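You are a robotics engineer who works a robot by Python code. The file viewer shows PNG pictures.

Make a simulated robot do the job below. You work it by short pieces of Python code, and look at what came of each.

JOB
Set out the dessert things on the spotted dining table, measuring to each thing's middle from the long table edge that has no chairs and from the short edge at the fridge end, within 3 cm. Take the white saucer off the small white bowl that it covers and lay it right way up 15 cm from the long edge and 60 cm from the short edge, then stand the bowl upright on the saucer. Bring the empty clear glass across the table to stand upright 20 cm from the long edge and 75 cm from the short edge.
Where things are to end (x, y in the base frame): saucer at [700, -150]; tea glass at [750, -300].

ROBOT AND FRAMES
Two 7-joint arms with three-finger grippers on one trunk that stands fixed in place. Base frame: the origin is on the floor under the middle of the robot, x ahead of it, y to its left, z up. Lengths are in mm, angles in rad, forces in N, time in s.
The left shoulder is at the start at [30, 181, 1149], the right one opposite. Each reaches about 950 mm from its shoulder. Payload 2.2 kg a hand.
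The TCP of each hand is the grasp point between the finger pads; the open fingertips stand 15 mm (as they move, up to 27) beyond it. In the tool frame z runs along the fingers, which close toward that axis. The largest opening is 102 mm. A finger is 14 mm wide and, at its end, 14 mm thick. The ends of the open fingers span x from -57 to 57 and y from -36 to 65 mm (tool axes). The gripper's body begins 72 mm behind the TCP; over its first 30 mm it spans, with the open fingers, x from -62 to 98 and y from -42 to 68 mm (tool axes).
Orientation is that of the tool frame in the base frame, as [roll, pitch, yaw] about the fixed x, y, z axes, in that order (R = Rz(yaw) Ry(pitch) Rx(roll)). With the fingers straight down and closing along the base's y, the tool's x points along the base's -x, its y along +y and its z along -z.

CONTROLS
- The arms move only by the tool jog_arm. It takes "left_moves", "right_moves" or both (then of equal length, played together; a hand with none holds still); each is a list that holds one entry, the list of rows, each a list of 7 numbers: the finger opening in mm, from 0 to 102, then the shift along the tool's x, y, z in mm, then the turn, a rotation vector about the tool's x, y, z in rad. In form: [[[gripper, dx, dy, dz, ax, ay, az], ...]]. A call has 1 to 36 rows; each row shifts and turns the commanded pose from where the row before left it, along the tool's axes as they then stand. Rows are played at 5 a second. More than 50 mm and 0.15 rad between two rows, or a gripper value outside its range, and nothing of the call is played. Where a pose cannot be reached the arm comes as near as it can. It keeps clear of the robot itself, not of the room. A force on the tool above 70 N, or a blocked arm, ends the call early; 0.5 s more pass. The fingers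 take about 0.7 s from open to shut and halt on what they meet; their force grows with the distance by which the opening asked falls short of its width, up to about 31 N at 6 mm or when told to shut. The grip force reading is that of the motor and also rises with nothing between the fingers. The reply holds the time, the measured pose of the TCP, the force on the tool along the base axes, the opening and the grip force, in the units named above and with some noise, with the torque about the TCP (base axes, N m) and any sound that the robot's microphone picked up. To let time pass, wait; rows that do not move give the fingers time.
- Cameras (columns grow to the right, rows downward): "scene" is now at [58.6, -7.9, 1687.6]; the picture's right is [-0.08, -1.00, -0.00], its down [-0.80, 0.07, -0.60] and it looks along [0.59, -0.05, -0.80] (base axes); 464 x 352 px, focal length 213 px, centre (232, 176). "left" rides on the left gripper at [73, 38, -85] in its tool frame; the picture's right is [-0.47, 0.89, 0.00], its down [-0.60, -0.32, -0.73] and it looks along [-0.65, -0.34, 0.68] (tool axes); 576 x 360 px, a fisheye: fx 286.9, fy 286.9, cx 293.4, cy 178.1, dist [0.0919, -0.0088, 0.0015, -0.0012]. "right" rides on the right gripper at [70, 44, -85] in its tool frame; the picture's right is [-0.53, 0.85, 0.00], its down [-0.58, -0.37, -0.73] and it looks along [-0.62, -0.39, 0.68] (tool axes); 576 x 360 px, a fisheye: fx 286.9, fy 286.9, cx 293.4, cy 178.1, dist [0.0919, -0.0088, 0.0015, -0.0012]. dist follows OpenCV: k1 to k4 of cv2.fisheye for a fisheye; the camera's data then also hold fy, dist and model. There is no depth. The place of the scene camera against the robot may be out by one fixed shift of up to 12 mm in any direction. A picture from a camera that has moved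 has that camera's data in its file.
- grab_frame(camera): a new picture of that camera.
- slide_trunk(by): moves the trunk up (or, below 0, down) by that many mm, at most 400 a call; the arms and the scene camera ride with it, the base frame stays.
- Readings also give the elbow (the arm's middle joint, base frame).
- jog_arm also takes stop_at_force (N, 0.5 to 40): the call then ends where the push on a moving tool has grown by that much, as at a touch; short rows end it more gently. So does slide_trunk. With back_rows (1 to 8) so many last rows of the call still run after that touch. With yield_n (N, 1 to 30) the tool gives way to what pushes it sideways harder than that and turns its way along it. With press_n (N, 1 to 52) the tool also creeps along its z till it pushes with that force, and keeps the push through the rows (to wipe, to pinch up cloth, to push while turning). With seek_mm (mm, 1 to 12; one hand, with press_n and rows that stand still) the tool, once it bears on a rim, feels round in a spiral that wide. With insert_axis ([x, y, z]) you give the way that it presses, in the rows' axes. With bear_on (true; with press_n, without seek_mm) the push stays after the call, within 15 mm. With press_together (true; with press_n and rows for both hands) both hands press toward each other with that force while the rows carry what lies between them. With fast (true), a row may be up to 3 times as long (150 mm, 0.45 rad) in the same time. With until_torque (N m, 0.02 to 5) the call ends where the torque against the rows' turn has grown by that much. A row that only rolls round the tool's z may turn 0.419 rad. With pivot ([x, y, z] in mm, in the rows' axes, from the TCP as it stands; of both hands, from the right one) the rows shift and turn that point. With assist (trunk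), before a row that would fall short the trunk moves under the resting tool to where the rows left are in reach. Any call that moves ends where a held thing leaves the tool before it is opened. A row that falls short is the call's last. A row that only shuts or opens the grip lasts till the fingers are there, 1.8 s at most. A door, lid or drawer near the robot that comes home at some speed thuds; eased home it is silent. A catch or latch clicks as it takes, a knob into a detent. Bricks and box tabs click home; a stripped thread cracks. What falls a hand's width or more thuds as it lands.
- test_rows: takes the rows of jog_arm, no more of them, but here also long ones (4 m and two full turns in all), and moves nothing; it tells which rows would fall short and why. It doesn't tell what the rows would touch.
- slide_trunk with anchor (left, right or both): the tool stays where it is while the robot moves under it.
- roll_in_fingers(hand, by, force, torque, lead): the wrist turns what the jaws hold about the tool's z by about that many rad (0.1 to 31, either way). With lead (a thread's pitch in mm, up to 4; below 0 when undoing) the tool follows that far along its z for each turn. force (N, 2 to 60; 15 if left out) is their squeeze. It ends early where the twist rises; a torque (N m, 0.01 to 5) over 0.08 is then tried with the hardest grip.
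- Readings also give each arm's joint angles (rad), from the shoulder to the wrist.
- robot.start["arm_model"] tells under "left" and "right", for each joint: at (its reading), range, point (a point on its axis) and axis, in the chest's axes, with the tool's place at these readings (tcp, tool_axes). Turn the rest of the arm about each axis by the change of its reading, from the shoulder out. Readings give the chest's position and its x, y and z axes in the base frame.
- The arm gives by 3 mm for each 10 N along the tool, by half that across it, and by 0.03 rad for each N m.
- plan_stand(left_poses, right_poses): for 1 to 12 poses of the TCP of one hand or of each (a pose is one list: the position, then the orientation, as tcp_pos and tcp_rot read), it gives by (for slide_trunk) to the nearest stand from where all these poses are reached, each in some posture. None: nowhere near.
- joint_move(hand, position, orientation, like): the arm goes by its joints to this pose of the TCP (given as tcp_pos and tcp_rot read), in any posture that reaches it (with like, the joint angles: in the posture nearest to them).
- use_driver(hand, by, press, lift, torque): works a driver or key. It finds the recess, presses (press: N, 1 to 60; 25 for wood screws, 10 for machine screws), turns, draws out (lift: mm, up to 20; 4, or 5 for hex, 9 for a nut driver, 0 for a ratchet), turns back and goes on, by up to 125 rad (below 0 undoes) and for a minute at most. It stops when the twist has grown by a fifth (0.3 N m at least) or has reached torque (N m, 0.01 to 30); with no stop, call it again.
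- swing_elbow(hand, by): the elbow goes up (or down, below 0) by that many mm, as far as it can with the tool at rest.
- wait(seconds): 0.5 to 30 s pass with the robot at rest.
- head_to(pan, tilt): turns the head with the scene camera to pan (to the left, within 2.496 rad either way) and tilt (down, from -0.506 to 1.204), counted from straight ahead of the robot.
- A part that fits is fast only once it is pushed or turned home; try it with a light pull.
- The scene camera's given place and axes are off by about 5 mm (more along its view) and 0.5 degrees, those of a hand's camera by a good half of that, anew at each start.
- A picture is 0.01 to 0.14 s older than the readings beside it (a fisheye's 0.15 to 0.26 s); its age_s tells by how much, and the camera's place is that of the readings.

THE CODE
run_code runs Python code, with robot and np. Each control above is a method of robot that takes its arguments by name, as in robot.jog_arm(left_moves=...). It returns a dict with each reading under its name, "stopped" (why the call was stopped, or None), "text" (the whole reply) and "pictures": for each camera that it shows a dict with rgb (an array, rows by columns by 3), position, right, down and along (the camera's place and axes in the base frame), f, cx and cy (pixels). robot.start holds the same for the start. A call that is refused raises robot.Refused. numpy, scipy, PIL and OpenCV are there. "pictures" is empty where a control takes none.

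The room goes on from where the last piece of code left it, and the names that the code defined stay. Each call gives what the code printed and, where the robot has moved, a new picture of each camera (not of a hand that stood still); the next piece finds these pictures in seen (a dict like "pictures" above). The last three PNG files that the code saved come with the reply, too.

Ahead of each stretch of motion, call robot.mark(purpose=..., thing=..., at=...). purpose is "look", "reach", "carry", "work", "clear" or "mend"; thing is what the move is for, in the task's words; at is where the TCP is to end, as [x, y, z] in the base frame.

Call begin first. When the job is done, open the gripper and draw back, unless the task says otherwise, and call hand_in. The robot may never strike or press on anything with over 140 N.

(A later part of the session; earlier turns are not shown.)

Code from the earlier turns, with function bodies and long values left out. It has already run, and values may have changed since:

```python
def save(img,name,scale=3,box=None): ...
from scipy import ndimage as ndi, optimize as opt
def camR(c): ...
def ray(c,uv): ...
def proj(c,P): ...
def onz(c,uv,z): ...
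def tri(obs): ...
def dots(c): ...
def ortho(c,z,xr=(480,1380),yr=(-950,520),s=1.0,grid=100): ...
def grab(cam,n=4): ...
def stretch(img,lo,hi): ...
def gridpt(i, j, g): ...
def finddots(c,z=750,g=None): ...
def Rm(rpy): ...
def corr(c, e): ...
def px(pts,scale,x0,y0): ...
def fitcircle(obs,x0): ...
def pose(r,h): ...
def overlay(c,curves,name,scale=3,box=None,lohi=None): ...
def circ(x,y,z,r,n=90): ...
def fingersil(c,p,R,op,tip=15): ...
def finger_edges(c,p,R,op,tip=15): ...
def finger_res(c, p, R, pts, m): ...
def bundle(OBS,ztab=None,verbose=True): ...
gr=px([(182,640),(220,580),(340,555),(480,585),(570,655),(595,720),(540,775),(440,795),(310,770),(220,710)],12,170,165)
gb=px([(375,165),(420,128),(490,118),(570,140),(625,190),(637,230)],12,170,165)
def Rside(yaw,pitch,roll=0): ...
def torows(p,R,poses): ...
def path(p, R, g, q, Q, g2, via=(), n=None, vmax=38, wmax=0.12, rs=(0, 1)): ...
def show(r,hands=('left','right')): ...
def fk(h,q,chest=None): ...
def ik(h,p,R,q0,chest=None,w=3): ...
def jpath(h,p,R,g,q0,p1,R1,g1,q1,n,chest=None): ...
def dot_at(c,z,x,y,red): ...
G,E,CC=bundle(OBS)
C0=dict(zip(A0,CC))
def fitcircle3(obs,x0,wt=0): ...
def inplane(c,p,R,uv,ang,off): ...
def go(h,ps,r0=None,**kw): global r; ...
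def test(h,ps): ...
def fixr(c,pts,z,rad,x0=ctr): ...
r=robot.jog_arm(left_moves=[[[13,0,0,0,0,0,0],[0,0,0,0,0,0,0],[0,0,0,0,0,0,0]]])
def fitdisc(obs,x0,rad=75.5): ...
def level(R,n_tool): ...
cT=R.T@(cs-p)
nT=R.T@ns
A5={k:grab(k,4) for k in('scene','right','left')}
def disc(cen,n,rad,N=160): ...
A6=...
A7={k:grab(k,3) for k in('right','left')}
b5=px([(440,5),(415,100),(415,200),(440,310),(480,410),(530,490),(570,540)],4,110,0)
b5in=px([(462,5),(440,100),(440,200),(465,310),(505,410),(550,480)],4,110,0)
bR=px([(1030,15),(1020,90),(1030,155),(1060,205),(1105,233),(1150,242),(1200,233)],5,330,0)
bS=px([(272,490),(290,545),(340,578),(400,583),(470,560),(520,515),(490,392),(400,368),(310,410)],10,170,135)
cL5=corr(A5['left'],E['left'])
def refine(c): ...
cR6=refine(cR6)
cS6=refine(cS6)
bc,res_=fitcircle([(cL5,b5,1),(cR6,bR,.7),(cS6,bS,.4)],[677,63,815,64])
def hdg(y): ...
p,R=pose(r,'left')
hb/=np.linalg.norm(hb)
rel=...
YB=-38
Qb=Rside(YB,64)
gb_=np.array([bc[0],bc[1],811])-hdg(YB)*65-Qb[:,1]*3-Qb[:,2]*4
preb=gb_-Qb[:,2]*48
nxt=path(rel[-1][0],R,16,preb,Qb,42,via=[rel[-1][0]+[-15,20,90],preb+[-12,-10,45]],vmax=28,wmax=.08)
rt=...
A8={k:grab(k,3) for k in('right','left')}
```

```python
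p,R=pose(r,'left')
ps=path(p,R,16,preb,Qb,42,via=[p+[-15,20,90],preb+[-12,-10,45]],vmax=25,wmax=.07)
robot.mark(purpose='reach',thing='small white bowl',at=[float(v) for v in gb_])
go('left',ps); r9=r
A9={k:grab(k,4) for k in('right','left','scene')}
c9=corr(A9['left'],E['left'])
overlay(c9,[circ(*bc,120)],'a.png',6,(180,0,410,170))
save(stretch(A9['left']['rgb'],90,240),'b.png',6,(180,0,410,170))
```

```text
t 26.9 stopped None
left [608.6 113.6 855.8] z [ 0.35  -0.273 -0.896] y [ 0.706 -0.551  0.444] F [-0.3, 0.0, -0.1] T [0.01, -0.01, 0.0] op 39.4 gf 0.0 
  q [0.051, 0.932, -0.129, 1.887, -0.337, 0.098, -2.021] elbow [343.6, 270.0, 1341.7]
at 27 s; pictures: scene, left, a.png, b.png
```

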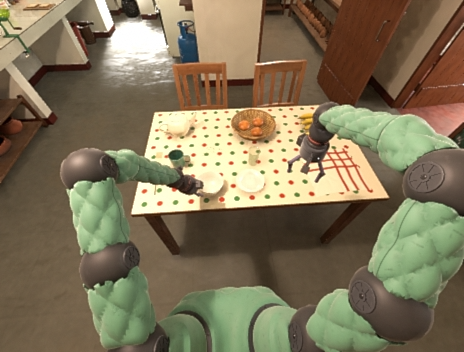

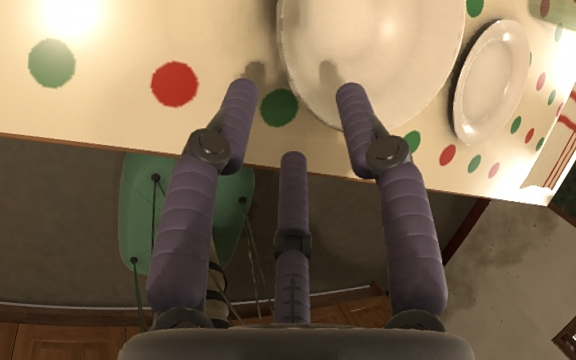

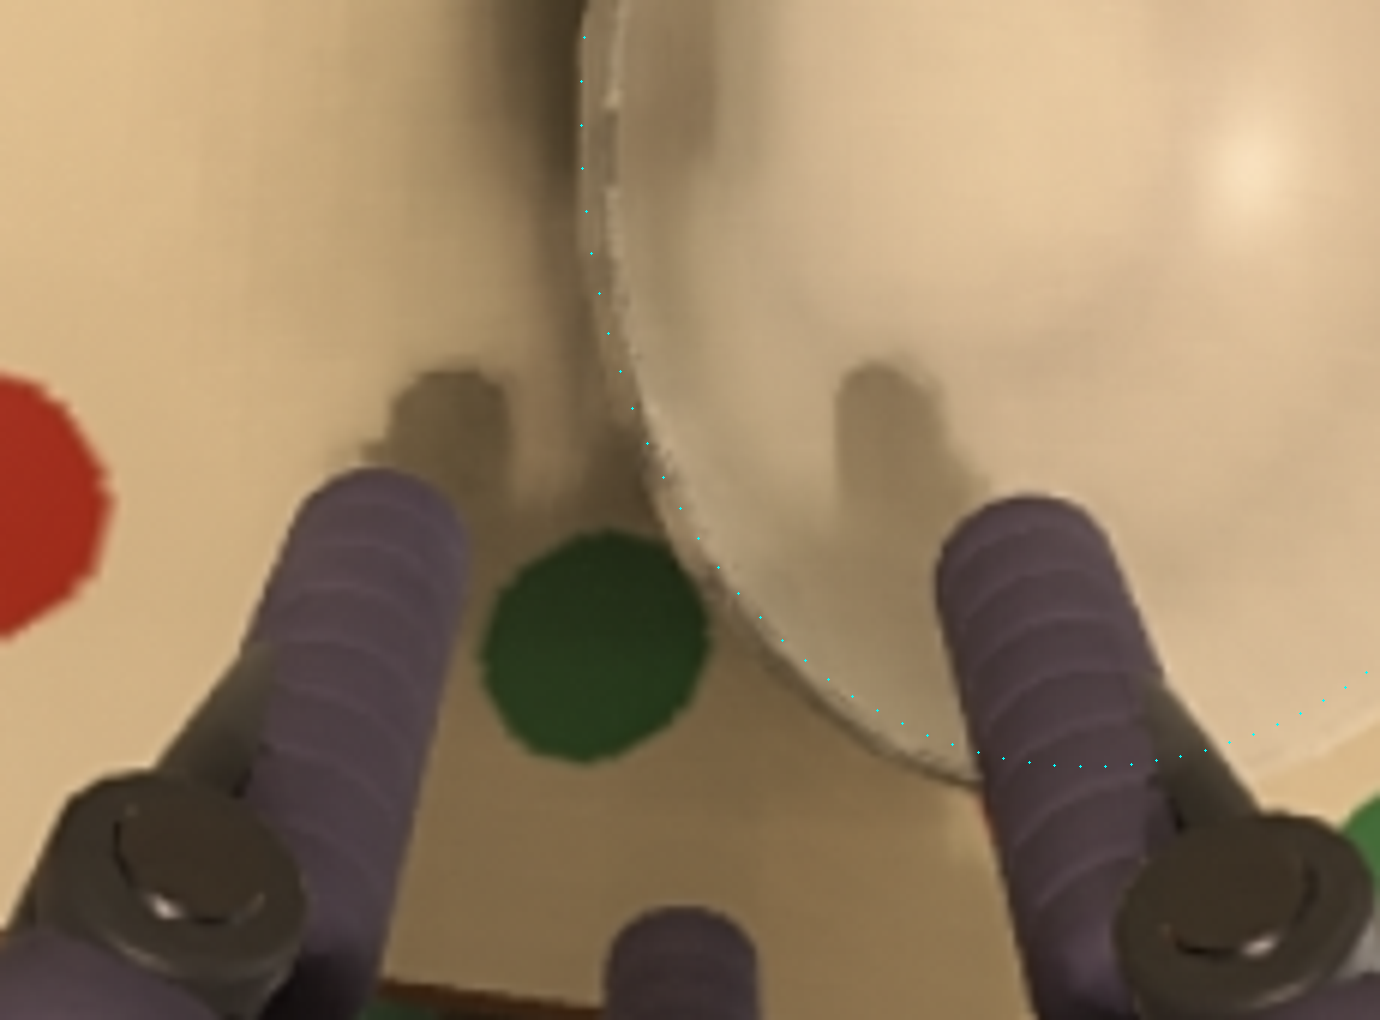

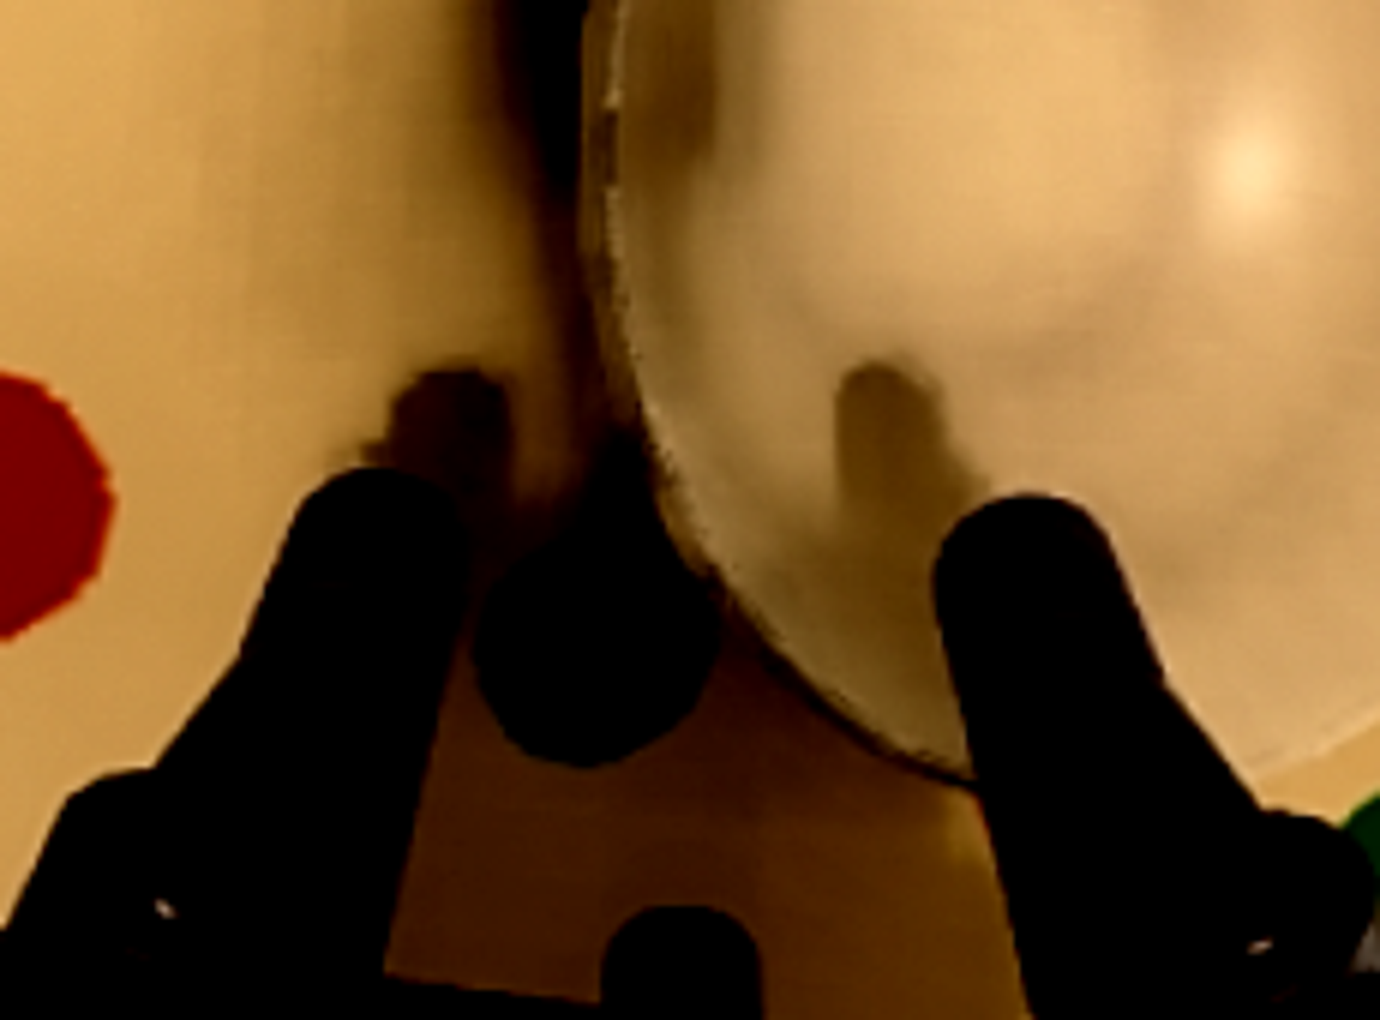

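```python
b9=np.r_[px([(608,30),(598,150),(605,290),(640,440),(690,565),(770,670),(870,748),(975,792),(1260,775),(1370,722)],6,180,0),[(465,15),(458,55),(440,90)]]
bc2,res_=fitcircle([(cL5,b5,.7),(cR6,bR,.5),(c9,b9,1)],bc); print(bc2,res_)
bl,res_=fixr(c9,b9,bc2[2],bc2[3],bc2[:2]); print(bl,res_)
p,R=pose(r,'left')
gb_=np.array([bl[0],bl[1],bc2[2]+.5])-hdg(YB)*(bc2[3]-1.5)-Qb[:,1]*2.5-Qb[:,2]*5; print(gb_,R.T@(gb_-p))
if np.linalg.norm(bl-bc[:2])<6:
    go('left',path(p,R,40,gb_,Qb,28,n=6),stop_at_force=3)
    A10=grab('left',3); overlay(corr(A10,E['left']),[circ(*bl,*bc2[2:],120)],'a.png',4,(170,0,520,230))
```

```text
[679.54840579  59.33120775 813.75574686  68.95425817] [ 1.1  1.4  1.7  1.5  1.3  0.7  0.4 -0.6 -0.3 -0.3 -0.8 -1.4 -1.1 -0.6 -1.9 -1.7 -1.2 -0.8  0.1  0.3  0.2 -0.  -0.5 -0.1 -0.   1.2  1.2]
[679.6  58.4] [-1.  -0.8 -0.4 -0.1  0.7  0.7  0.4  0.  -0.9 -0.7 -0.8  0.3  0.2]
[622.94746487 102.66181141 817.65378922] [ 0.2060357  -0.75272494 42.19026036]
t 29.4 stopped None
left [622.8 104.6 817.7] z [ 0.344 -0.268 -0.9  ] y [ 0.709 -0.555  0.435] F [0.9, -0.6, 0.5] T [0.0, -0.01, 0.05] op 26.3 gf 0.1 
  q [0.052, 1.023, -0.093, 1.782, -0.492, 0.082, -1.869] elbow [358.4, 257.1, 1308.4]
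at 29 s; pictures: scene, left, a.png
```

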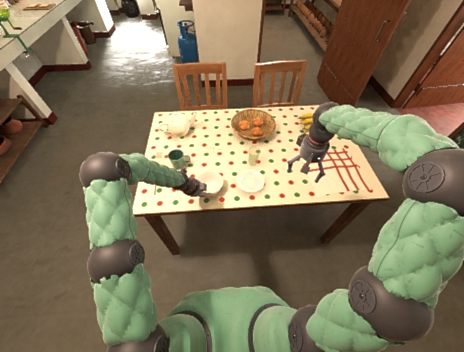

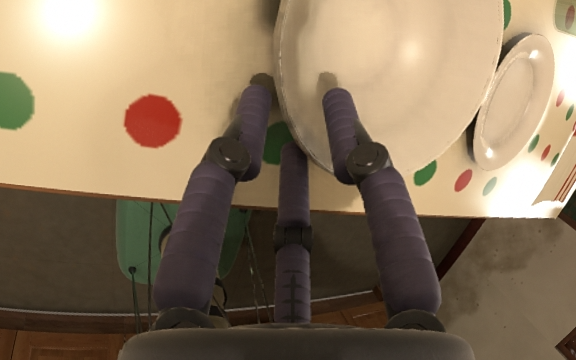

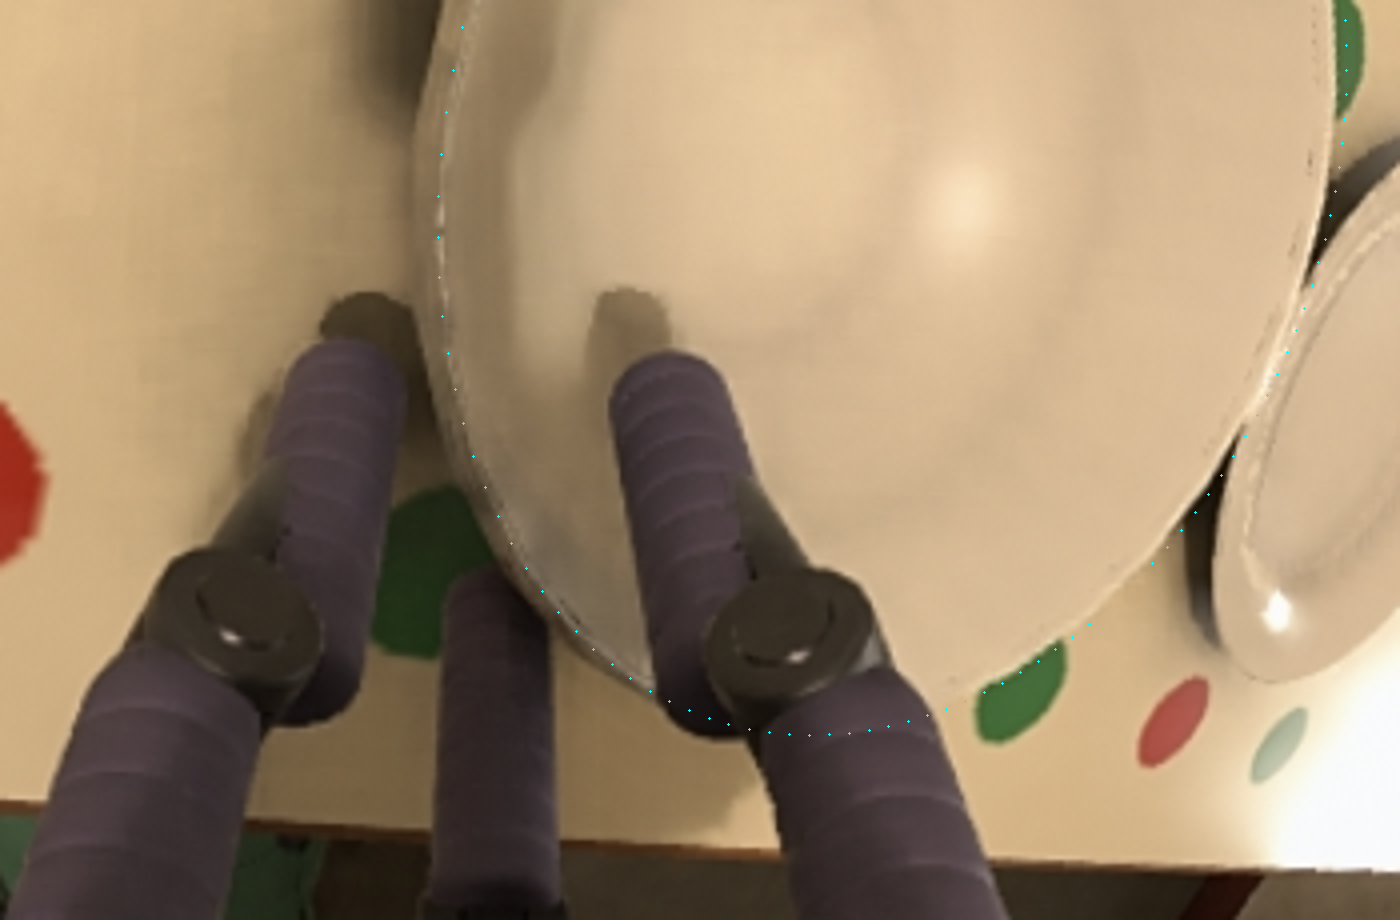

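```python
r=robot.jog_arm(left_moves=[[[20,0,0,1.5,0,0,0],[14,0,0,1,0,0,0],[0,0,0,0,0,0,0],[0,0,0,0,0,0,0]]]); show(r,('left',)); r11=r
A11={k:grab(k,4) for k in('right','left')}; c11=corr(A11['left'],E['left'])
overlay(c11,[circ(680,60,811.5,68,120)],'a.png',4,(200,0,550,230))
overlay(corr(A11['right'],E['right']),[circ(680,60,811.5,68,120)],'b.png',5,(330,0,576,160))
```

```text
t 30.7 stopped None
left [624.6 104.  816. ] z [ 0.339 -0.266 -0.902] y [ 0.711 -0.556  0.431] F [0.2, 0.3, 0.0] T [0.03, 0.03, -0.01] op 4.7 gf 30.8 
  q [0.052, 1.031, -0.096, 1.775, -0.48, 0.087, -1.881] elbow [361.8, 257.2, 1305.9]
at 31 s; pictures: scene, left, a.png, b.png
```

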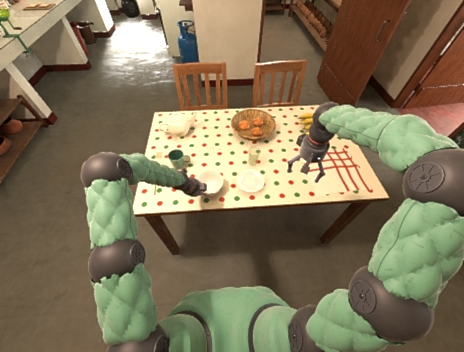

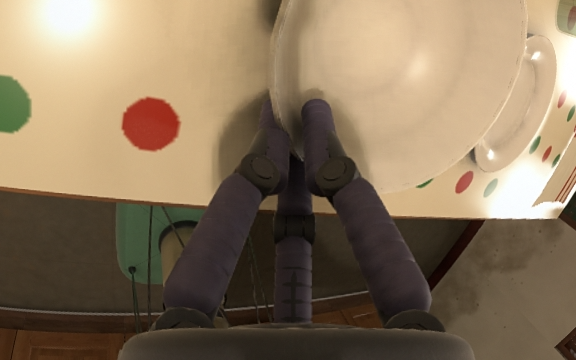

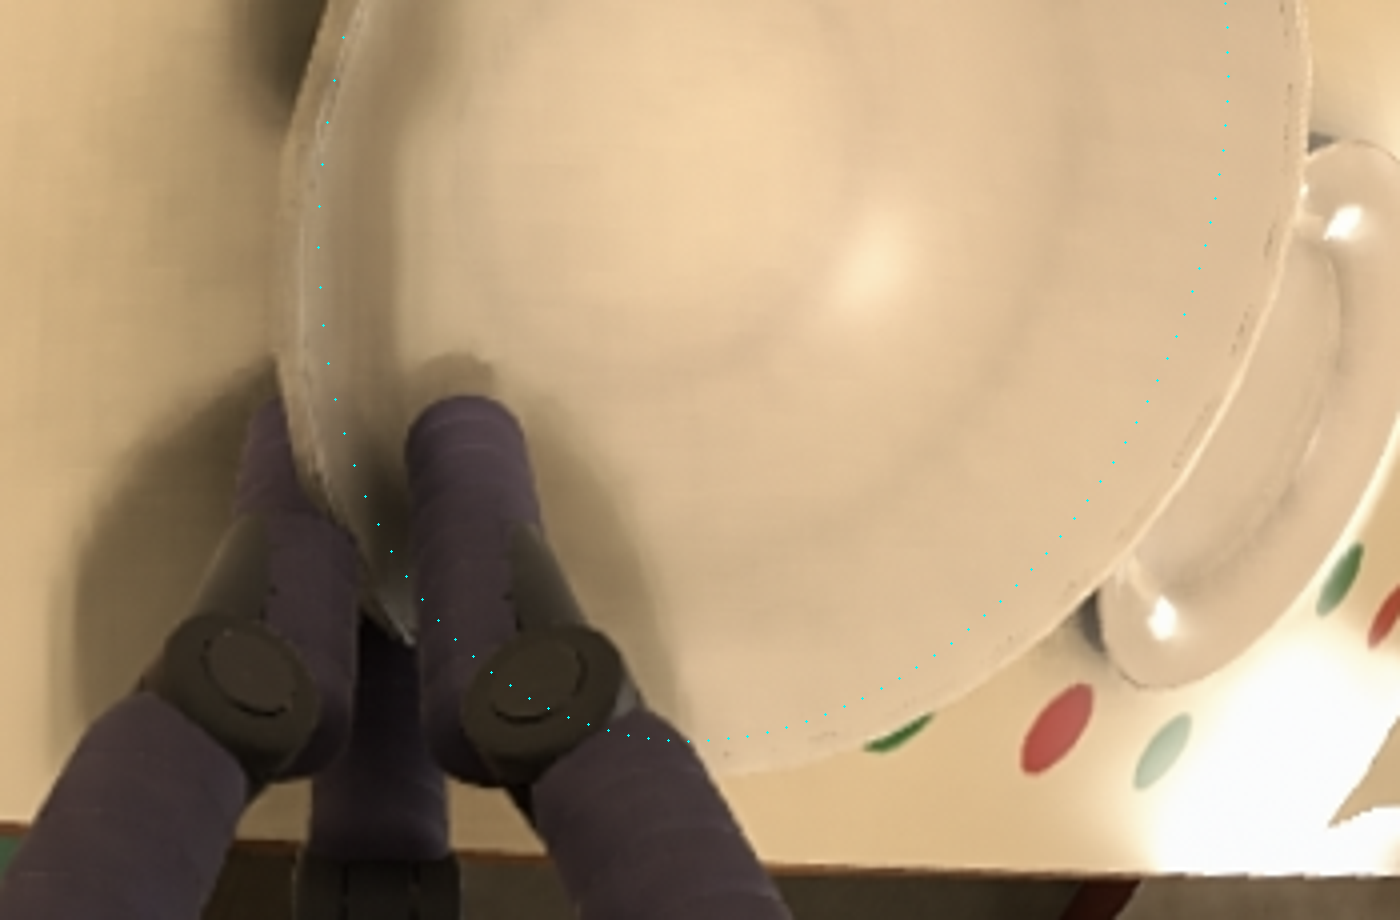

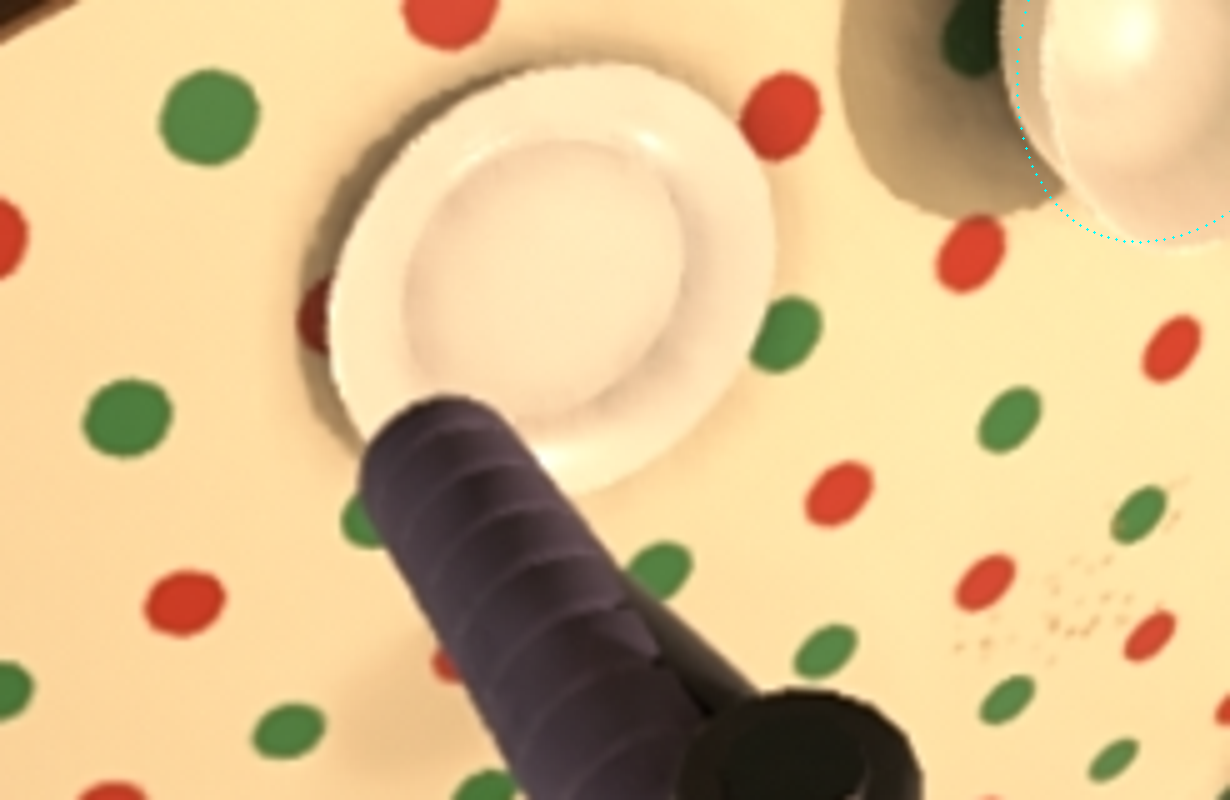

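```python
c10=corr(A10,E['left'])
b10=px([(462,5),(432,150),(428,290),(452,440),(500,560),(570,640),(645,692),(990,688),(1100,605),(1190,510),(1250,420),(1305,280),(1335,110),(1333,5)],4,170,0)
b11=px([(348,5),(305,150),(290,290),(303,450),(345,560),(408,643),(750,772),(900,728),(1090,600),(1200,455),(1280,280),(1311,100),(1305,5)],4,200,0)
bR11=px([(1045,5),(1040,80),(1055,160),(1090,215),(1135,243),(1200,248)],5,330,0)
cR11=refine(corr(A11['right'],E['right']))
b3,res_=fitcircle([(cL5,b5,.7),(cR6,bR,.5),(c9,b9,1),(c10,b10,1)],bc); print(b3,res_)
fitdisc([(c10,b10,1)],[680,60,812,0,0],b3[3])
cb,nb=fitdisc([(c11,b11,1)],[680,60,820,0,0],b3[3])
fitdisc([(c11,b11,1),(cR11,bR11,.5)],[680,60,820,0,0],b3[3])
p,R=pose(r,'left'); cB=R.T@(cb-p); nB=R.T@nb; print(cB,nB)
sR=px([(327,330),(345,230),(400,145),(490,83),(590,62),(690,85),(745,130),(775,230),(755,350),(680,440),(580,492),(350,410)],5,330,0)
sL=px([(1310,290),(1245,430),(1215,560),(1222,650),(1270,683),(1340,650),(1395,170)],4,170,0)
ss,res_=fitcircle([(cR11,sR,1),(c10,sL,.4)],[703,-150,774,75.5]); print(ss,res_)
print(fixr(cR11,sR,774,75.5,ss[:2]),fixr(c10,sL,774,75.5,ss[:2]))
```

```text
44 [-0.2235  0.5895 -0.5888 -0.0001 -0.0003 -0.0025]
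[679.02538621  59.18162959 813.32255921  68.79865885] [ 1.3  1.5  1.6  1.3  1.1  0.5  0.1 -0.9 -0.5 -0.4 -0.7 -1.1 -0.7 -0.1 -1.9 -1.7 -1.3 -1.  -0.1 -0.  -0.1 -0.3 -0.5  0.   0.9  1.9  1.6 -0.3 -0.1
  0.2  0.6  1.1  0.4 -0.1  0.4 -0.8 -0.1  0.6 -0.5 -0.9 -1. ]
centre [677.6  57.8 811.5] normal [-0.011  0.015  1.   ] tilt 1.1 res [ 0.  -0.1 -0.1  0.1  0.5 -0.1 -0.5  0.6 -0.7 -0.1  0.6 -0.3 -0.2  0.2]
centre [674.6  59.6 817.1] normal [-0.099  0.09   0.991] tilt 7.7 res [-0.1 -0.2 -0.1  0.4  0.3 -0.4 -0.1 -0.2  0.8 -0.5 -0.3  0.2  0.1]
centre [675.2  60.2 817.7] normal [-0.092  0.085  0.992] tilt 7.2 res [-0.4 -0.3 -0.2  0.4  0.4 -0.4 -0.3 -0.3  0.8 -0.4 -0.1  0.1 -0.2 -0.3 -0.1  0.1 -0.2 -0.5  0.3]
[-4.17312419 60.66777036 27.80289831] [ 0.00999479  0.3062984  -0.95188308]
[ 701.73464352 -151.61639539  773.86694768   76.36361223] [ 0.3  0.9  1.  -0.1 -1.  -0.4  0.7 -0.8  1.6  0.4 -0.7 -0.8 -1.  -0.2  0.2  0.6  0.1 -1.6 -0.4]
(array([ 701.3, -151.5]), array([ 1.2,  1.7,  1.6,  0.4, -0.6,  0.1,  1.2, -0.2,  2.5,  1.5,  0.5,  0.2])) (array([ 701.2, -150.8]), array([-2.1, -0.4,  0.5,  1.5,  0.6, -3.3, -0.4]))
at 31 s; pictures: none, as the robot has not moved
```

```python
p,R=pose(r,'left'); Qp=level(R,nB); SC=np.array([701.3,-151.0])
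pl=np.array([*SC,815.5])-Qp@cB; print(pl)
ps=path(p,R,0,pl+[0,0,11],Qp,0,via=[p+[0,0,70],pl+[0,10,75]],vmax=22,wmax=.04,rs=(0.03,.5))
for q,Q_,g in ps:
    cc=q+Q_@cB; print(np.round(q),np.round(cc),round(np.linalg.norm(cc[:2]-SC)))
rt=robot.test_rows(left_moves=[torows(p,R,ps+[(pl,Qp,0),(pl-Qp[:,2]*50,Qp,20)])]); print(rt['text'])
if 'every row' in rt['text']:
    robot.mark(purpose='carry',thing='small white bowl',at=[float(v) for v in pl])
    go('left',ps)
    A12={k:grab(k,4) for k in('right','left')}
    p,R=pose(r,'left'); print(p+R@cB,R@nB)
    overlay(corr(A12['left'],E['left']),[disc(p+R@cB,R@nB,b3[3])],'a.png',4,(200,0,550,230))
    overlay(corr(A12['right'],E['right']),[disc(p+R@cB,R@nB,b3[3]),circ(*SC,774,76)],'b.png',5,(330,0,576,160))
```

```text
[ 651.65553705 -106.91342577  823.42437701]
[625. 104. 819.] [675.  59. 820.] 212
[625. 102. 829.] [675.  57. 830.] 210
[626.  93. 843.] [676.  48. 842.] 201
[628.  76. 856.] [678.  31. 853.] 184
[631.  56. 865.] [681.  12. 861.] 164
[634.  35. 871.] [684.  -9. 865.] 143
[637.  14. 874.] [686. -30. 867.] 122
[639.  -8. 876.] [689. -52. 868.] 100
[642. -29. 876.] [692. -73. 868.] 78
[645. -51. 873.] [695. -95. 865.] 57
[648. -71. 868.] [ 697. -115.  860.] 36
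[650. -91. 858.] [ 700. -135.  850.] 16
[ 651. -102.  847.] [ 701. -146.  839.] 5
[ 652. -106.  838.] [ 701. -150.  830.] 1
[ 652. -107.  834.] [ 701. -151.  826.] 0
every row is in reach
t 34.7 stopped None
left [ 649.2 -107.8  834.5] z [ 0.252 -0.184 -0.95 ] y [ 0.746 -0.588  0.311] F [0.1, 0.1, -1.2] T [0.05, 0.02, 0.01] op 4.7 gf 30.8 
  q [-0.344, 1.274, -0.103, 1.37, -0.536, 0.463, -1.475] elbow [374.5, 94.7, 1278.5]
[ 698.90864274 -151.87500458  826.92112881] [-0.0047734   0.00245799  0.99998559]
at 35 s; pictures: scene, left, a.png, b.png
```

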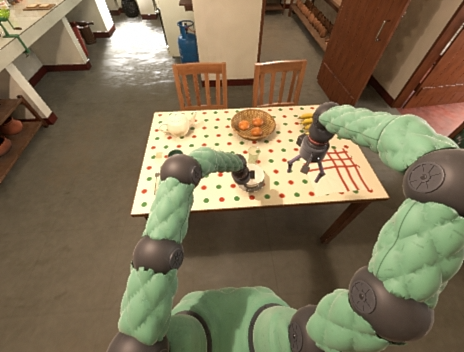

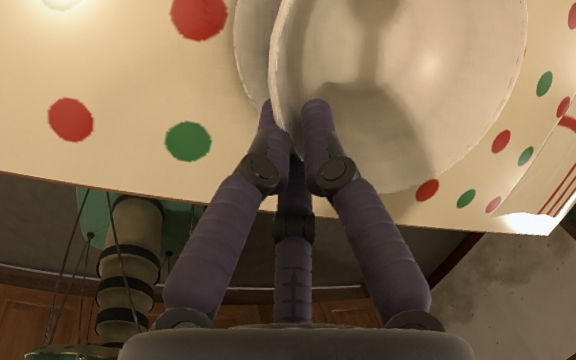

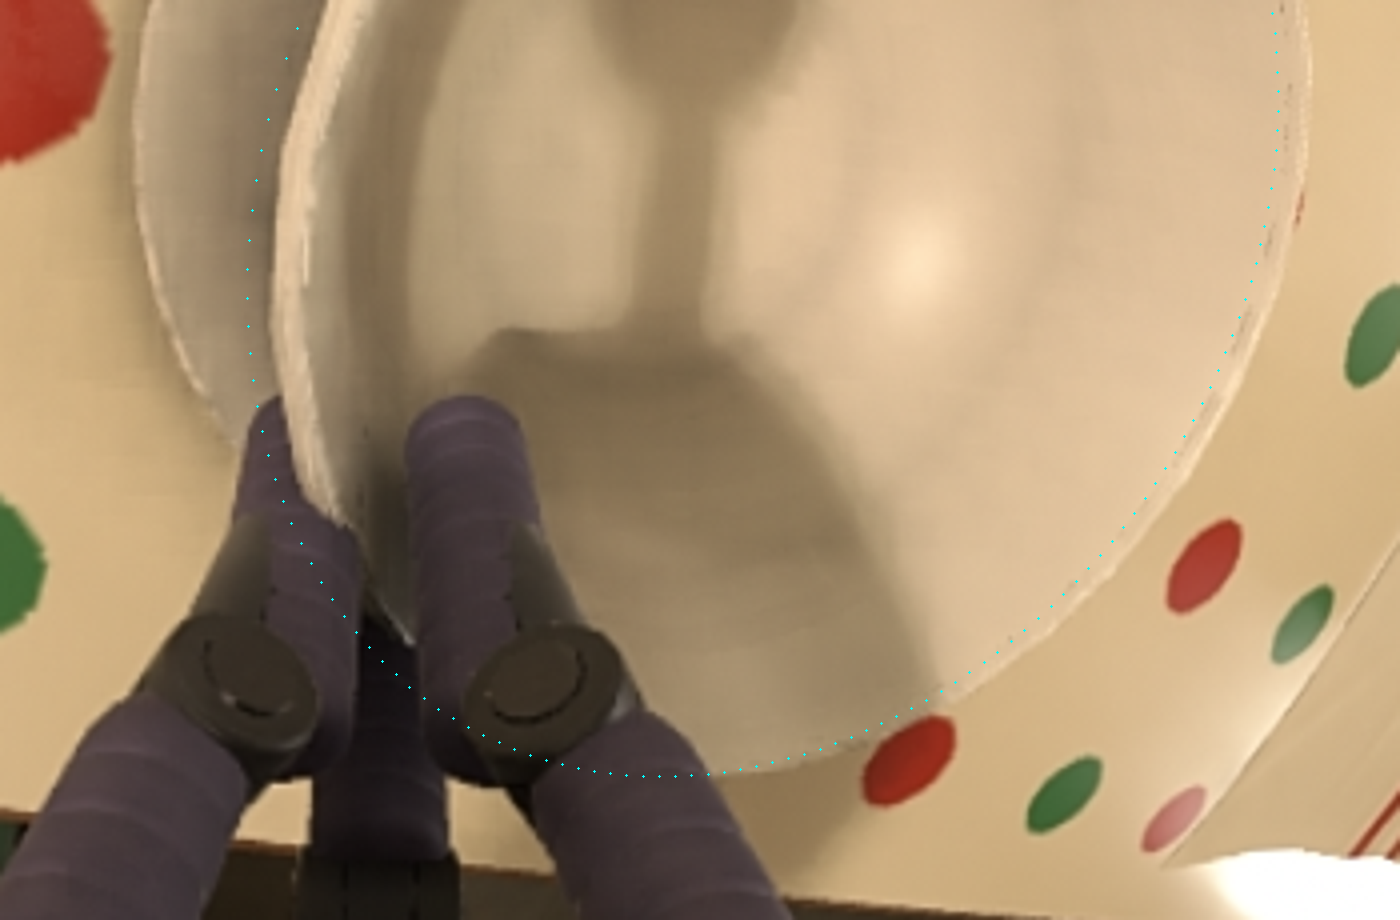

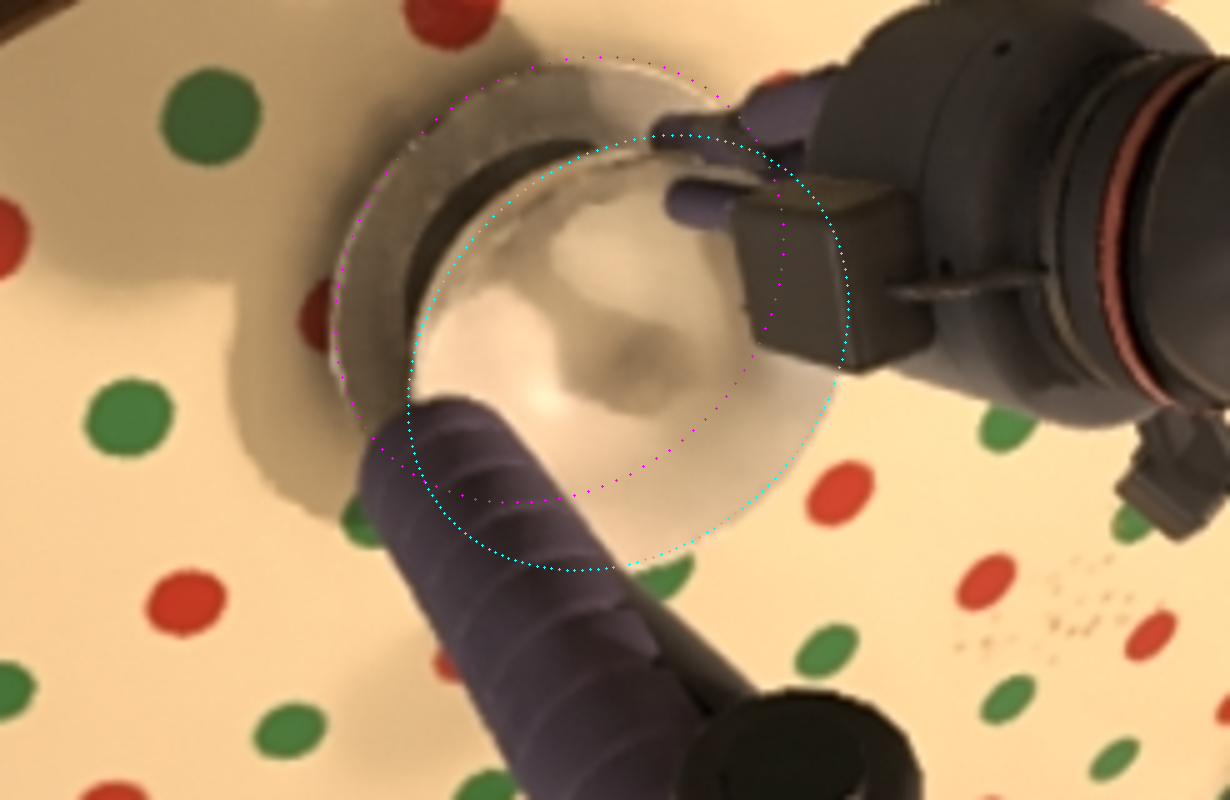

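```python
c12=corr(A12['left'],E['left'])
cb2,nb2=fitdisc([(c12,b11,1)],[700,-150,826,0,0],b3[3])
dxy=np.clip(SC-cb2[:2],-3,3); print(dxy)
p,R=pose(r,'left')
go('left',[(p+[*(dxy*min(1,d/6)),-d],R,0) for d in (3,6,8,9.5,11,12.5,14,15.5,17,18.5)],stop_at_force=2.5)
A13={k:grab(k,3) for k in('right','left')}
c13=corr(A13['left'],E['left']); cb3,nb3=fitdisc([(c13,b11,1)],[700,-150,826,0,0],b3[3])
overlay(c13,[disc(cb3,nb3,b3[3])],'a.png',4,(200,0,550,230))
```

```text
centre [ 701.4 -154.5  829.4] normal [-0.003  0.004  1.   ] tilt 0.3 res [-0.1 -0.2 -0.1  0.4  0.3 -0.4 -0.1 -0.2  0.8 -0.5 -0.3  0.2  0.1]
[-0.14423585  3.        ]
t 37.1 stopped stopped in row 10 (left hand): the force on the tool changed by as much as was asked; the commanded pose now lies on the row's line, as far along as the tool got
left [ 650.4 -104.2  822.1] z [ 0.25  -0.189 -0.95 ] y [ 0.744 -0.59   0.313] F [0.5, 0.1, 0.3] T [-0.05, 0.01, -0.03] op 4.7 gf 30.9 
  q [-0.328, 1.29, -0.093, 1.36, -0.545, 0.443, -1.477] elbow [376.9, 97.8, 1267.5]
centre [ 702.7 -150.7  814.8] normal [-0.003  0.005  1.   ] tilt 0.4 res [-0.1 -0.2 -0.1  0.4  0.3 -0.4 -0.1 -0.2  0.8 -0.5 -0.3  0.2  0.1]
at 37 s; pictures: scene, left, a.png
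```

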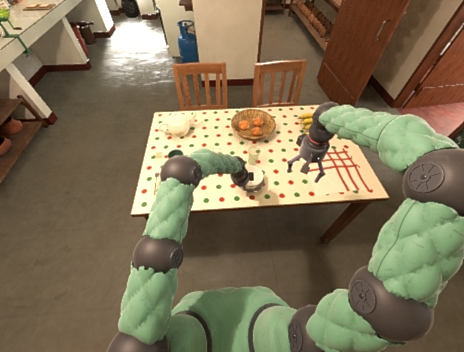

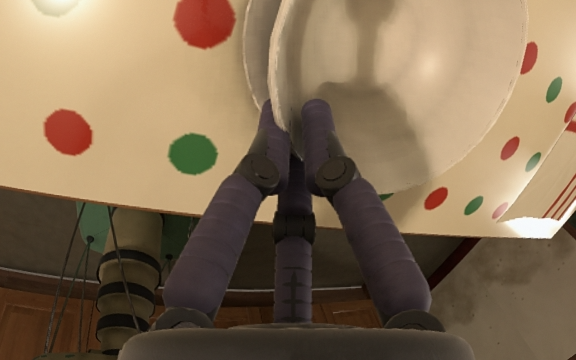

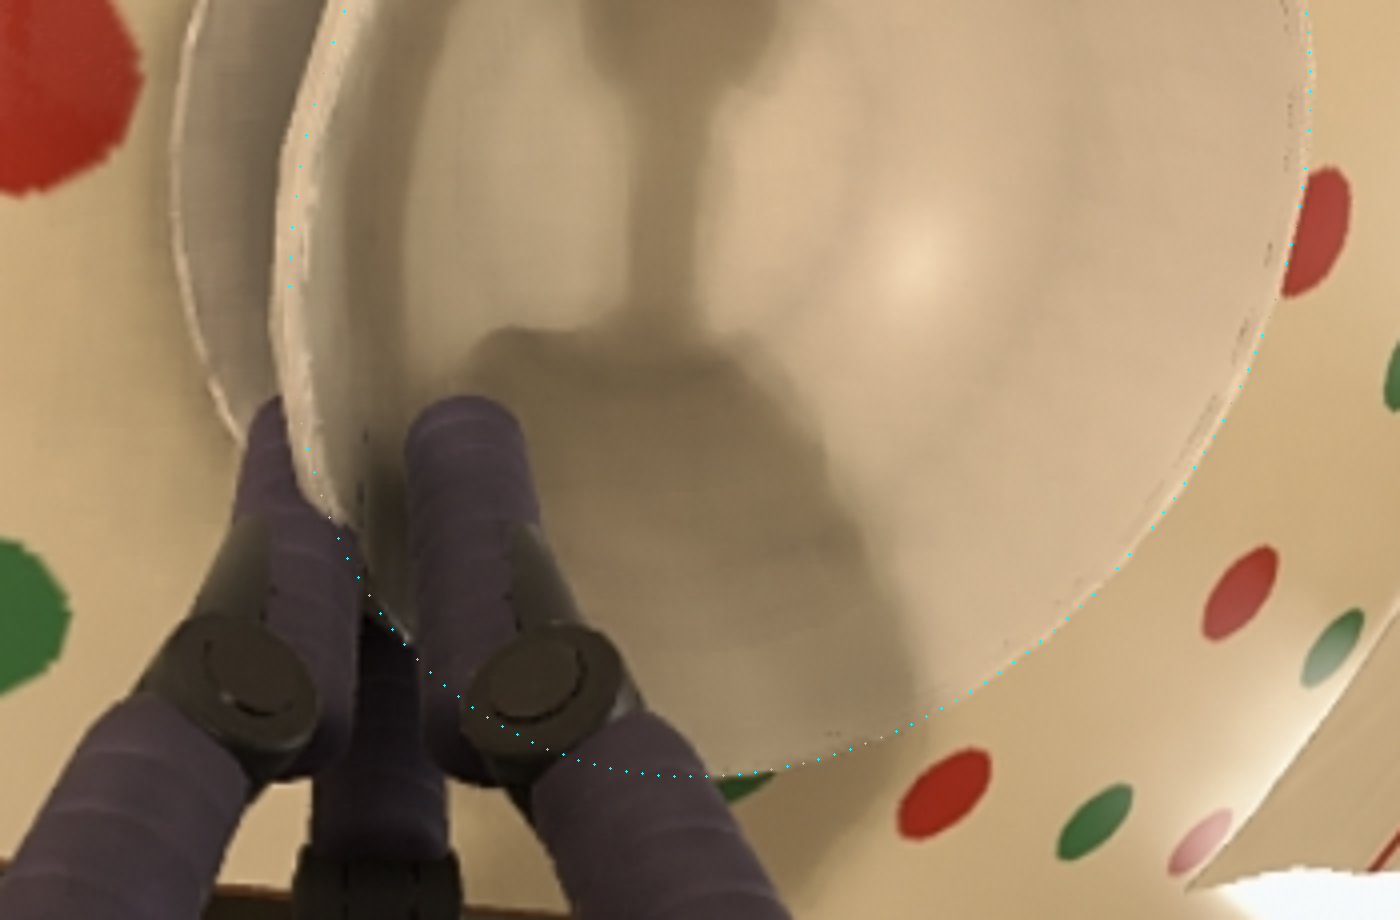

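```python
p,R=pose(r,'left'); z=R[:,2]; endL=np.array([590,90,980.])
ps=[(p,R,26),(p,R,26),(p-z*3,R,26),(p-z*12,R,26),(p-z*28,R,26)]+path(p-z*28,R,26,endL,R,26,via=[p-z*130],vmax=40)[1:]
rt=robot.test_rows(left_moves=[torows(p,R,ps)]); print(rt['text'])
if 'every row' in rt['text']:
    robot.mark(purpose='clear',thing='small white bowl',at=[float(v) for v in endL])
    go('left',ps)
    A14={k:grab(k,4) for k in('right','left','scene')}
    C14={k:refine(corr(A14[k],E[k])) for k in A14}
    for zz,pts in ((G[6],gb),(855,gr),(858,gr),(860,gr)):
        W=onz(C0['left'],pts,zz); s=opt.least_squares(lambda x:np.linalg.norm(W[:,:2]-x[:2],axis=1)-x[2],[838,-188,25]); print(zz,s.x)
    GL=np.array([833.5,-184.]); cur=[circ(702,-151,815,68.8),circ(*SC,774,76),circ(*GL,759.5,23.7,40),circ(*GL,858.5,33,40)]
    overlay(C14['left'],cur,'a.png',5,(330,0,576,200)); overlay(C14['right'],cur,'b.png',5,(330,0,576,200)); overlay(C14['scene'],cur,'c.png',10,(200,130,320,215))
```

```text
every row is in reach
t 40.6 stopped None
left [589.7  88.  980.7] z [ 0.25  -0.189 -0.95 ] y [ 0.744 -0.59   0.313] F [-0.5, 0.1, 0.9] T [0.03, 0.01, 0.0] op 24.0 gf 0.0 
  q [-0.127, 0.681, -0.073, 1.857, -0.405, 0.473, -1.813] elbow [281.5, 246.6, 1419.8]
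45 [-0.7841  0.5474 -0.2236  0.0001  0.0008 -0.0014]
12 [ 1.6554 -0.2366  0.308  -0.0002  0.0008  0.001 ]
54 [-0.002  -0.1013 -0.0165 -0.     -0.0001  0.    ]
759.3205998219509 [ 833.35082365 -183.98822905   23.7351378 ]
855 [ 837.20730864 -187.87205444   33.43672318]
858 [ 834.09331768 -184.23167199   33.10125562]
860 [ 832.0173237  -181.80475045   32.87761059]
at 41 s; pictures: scene, left, a.png, b.png, c.png
```

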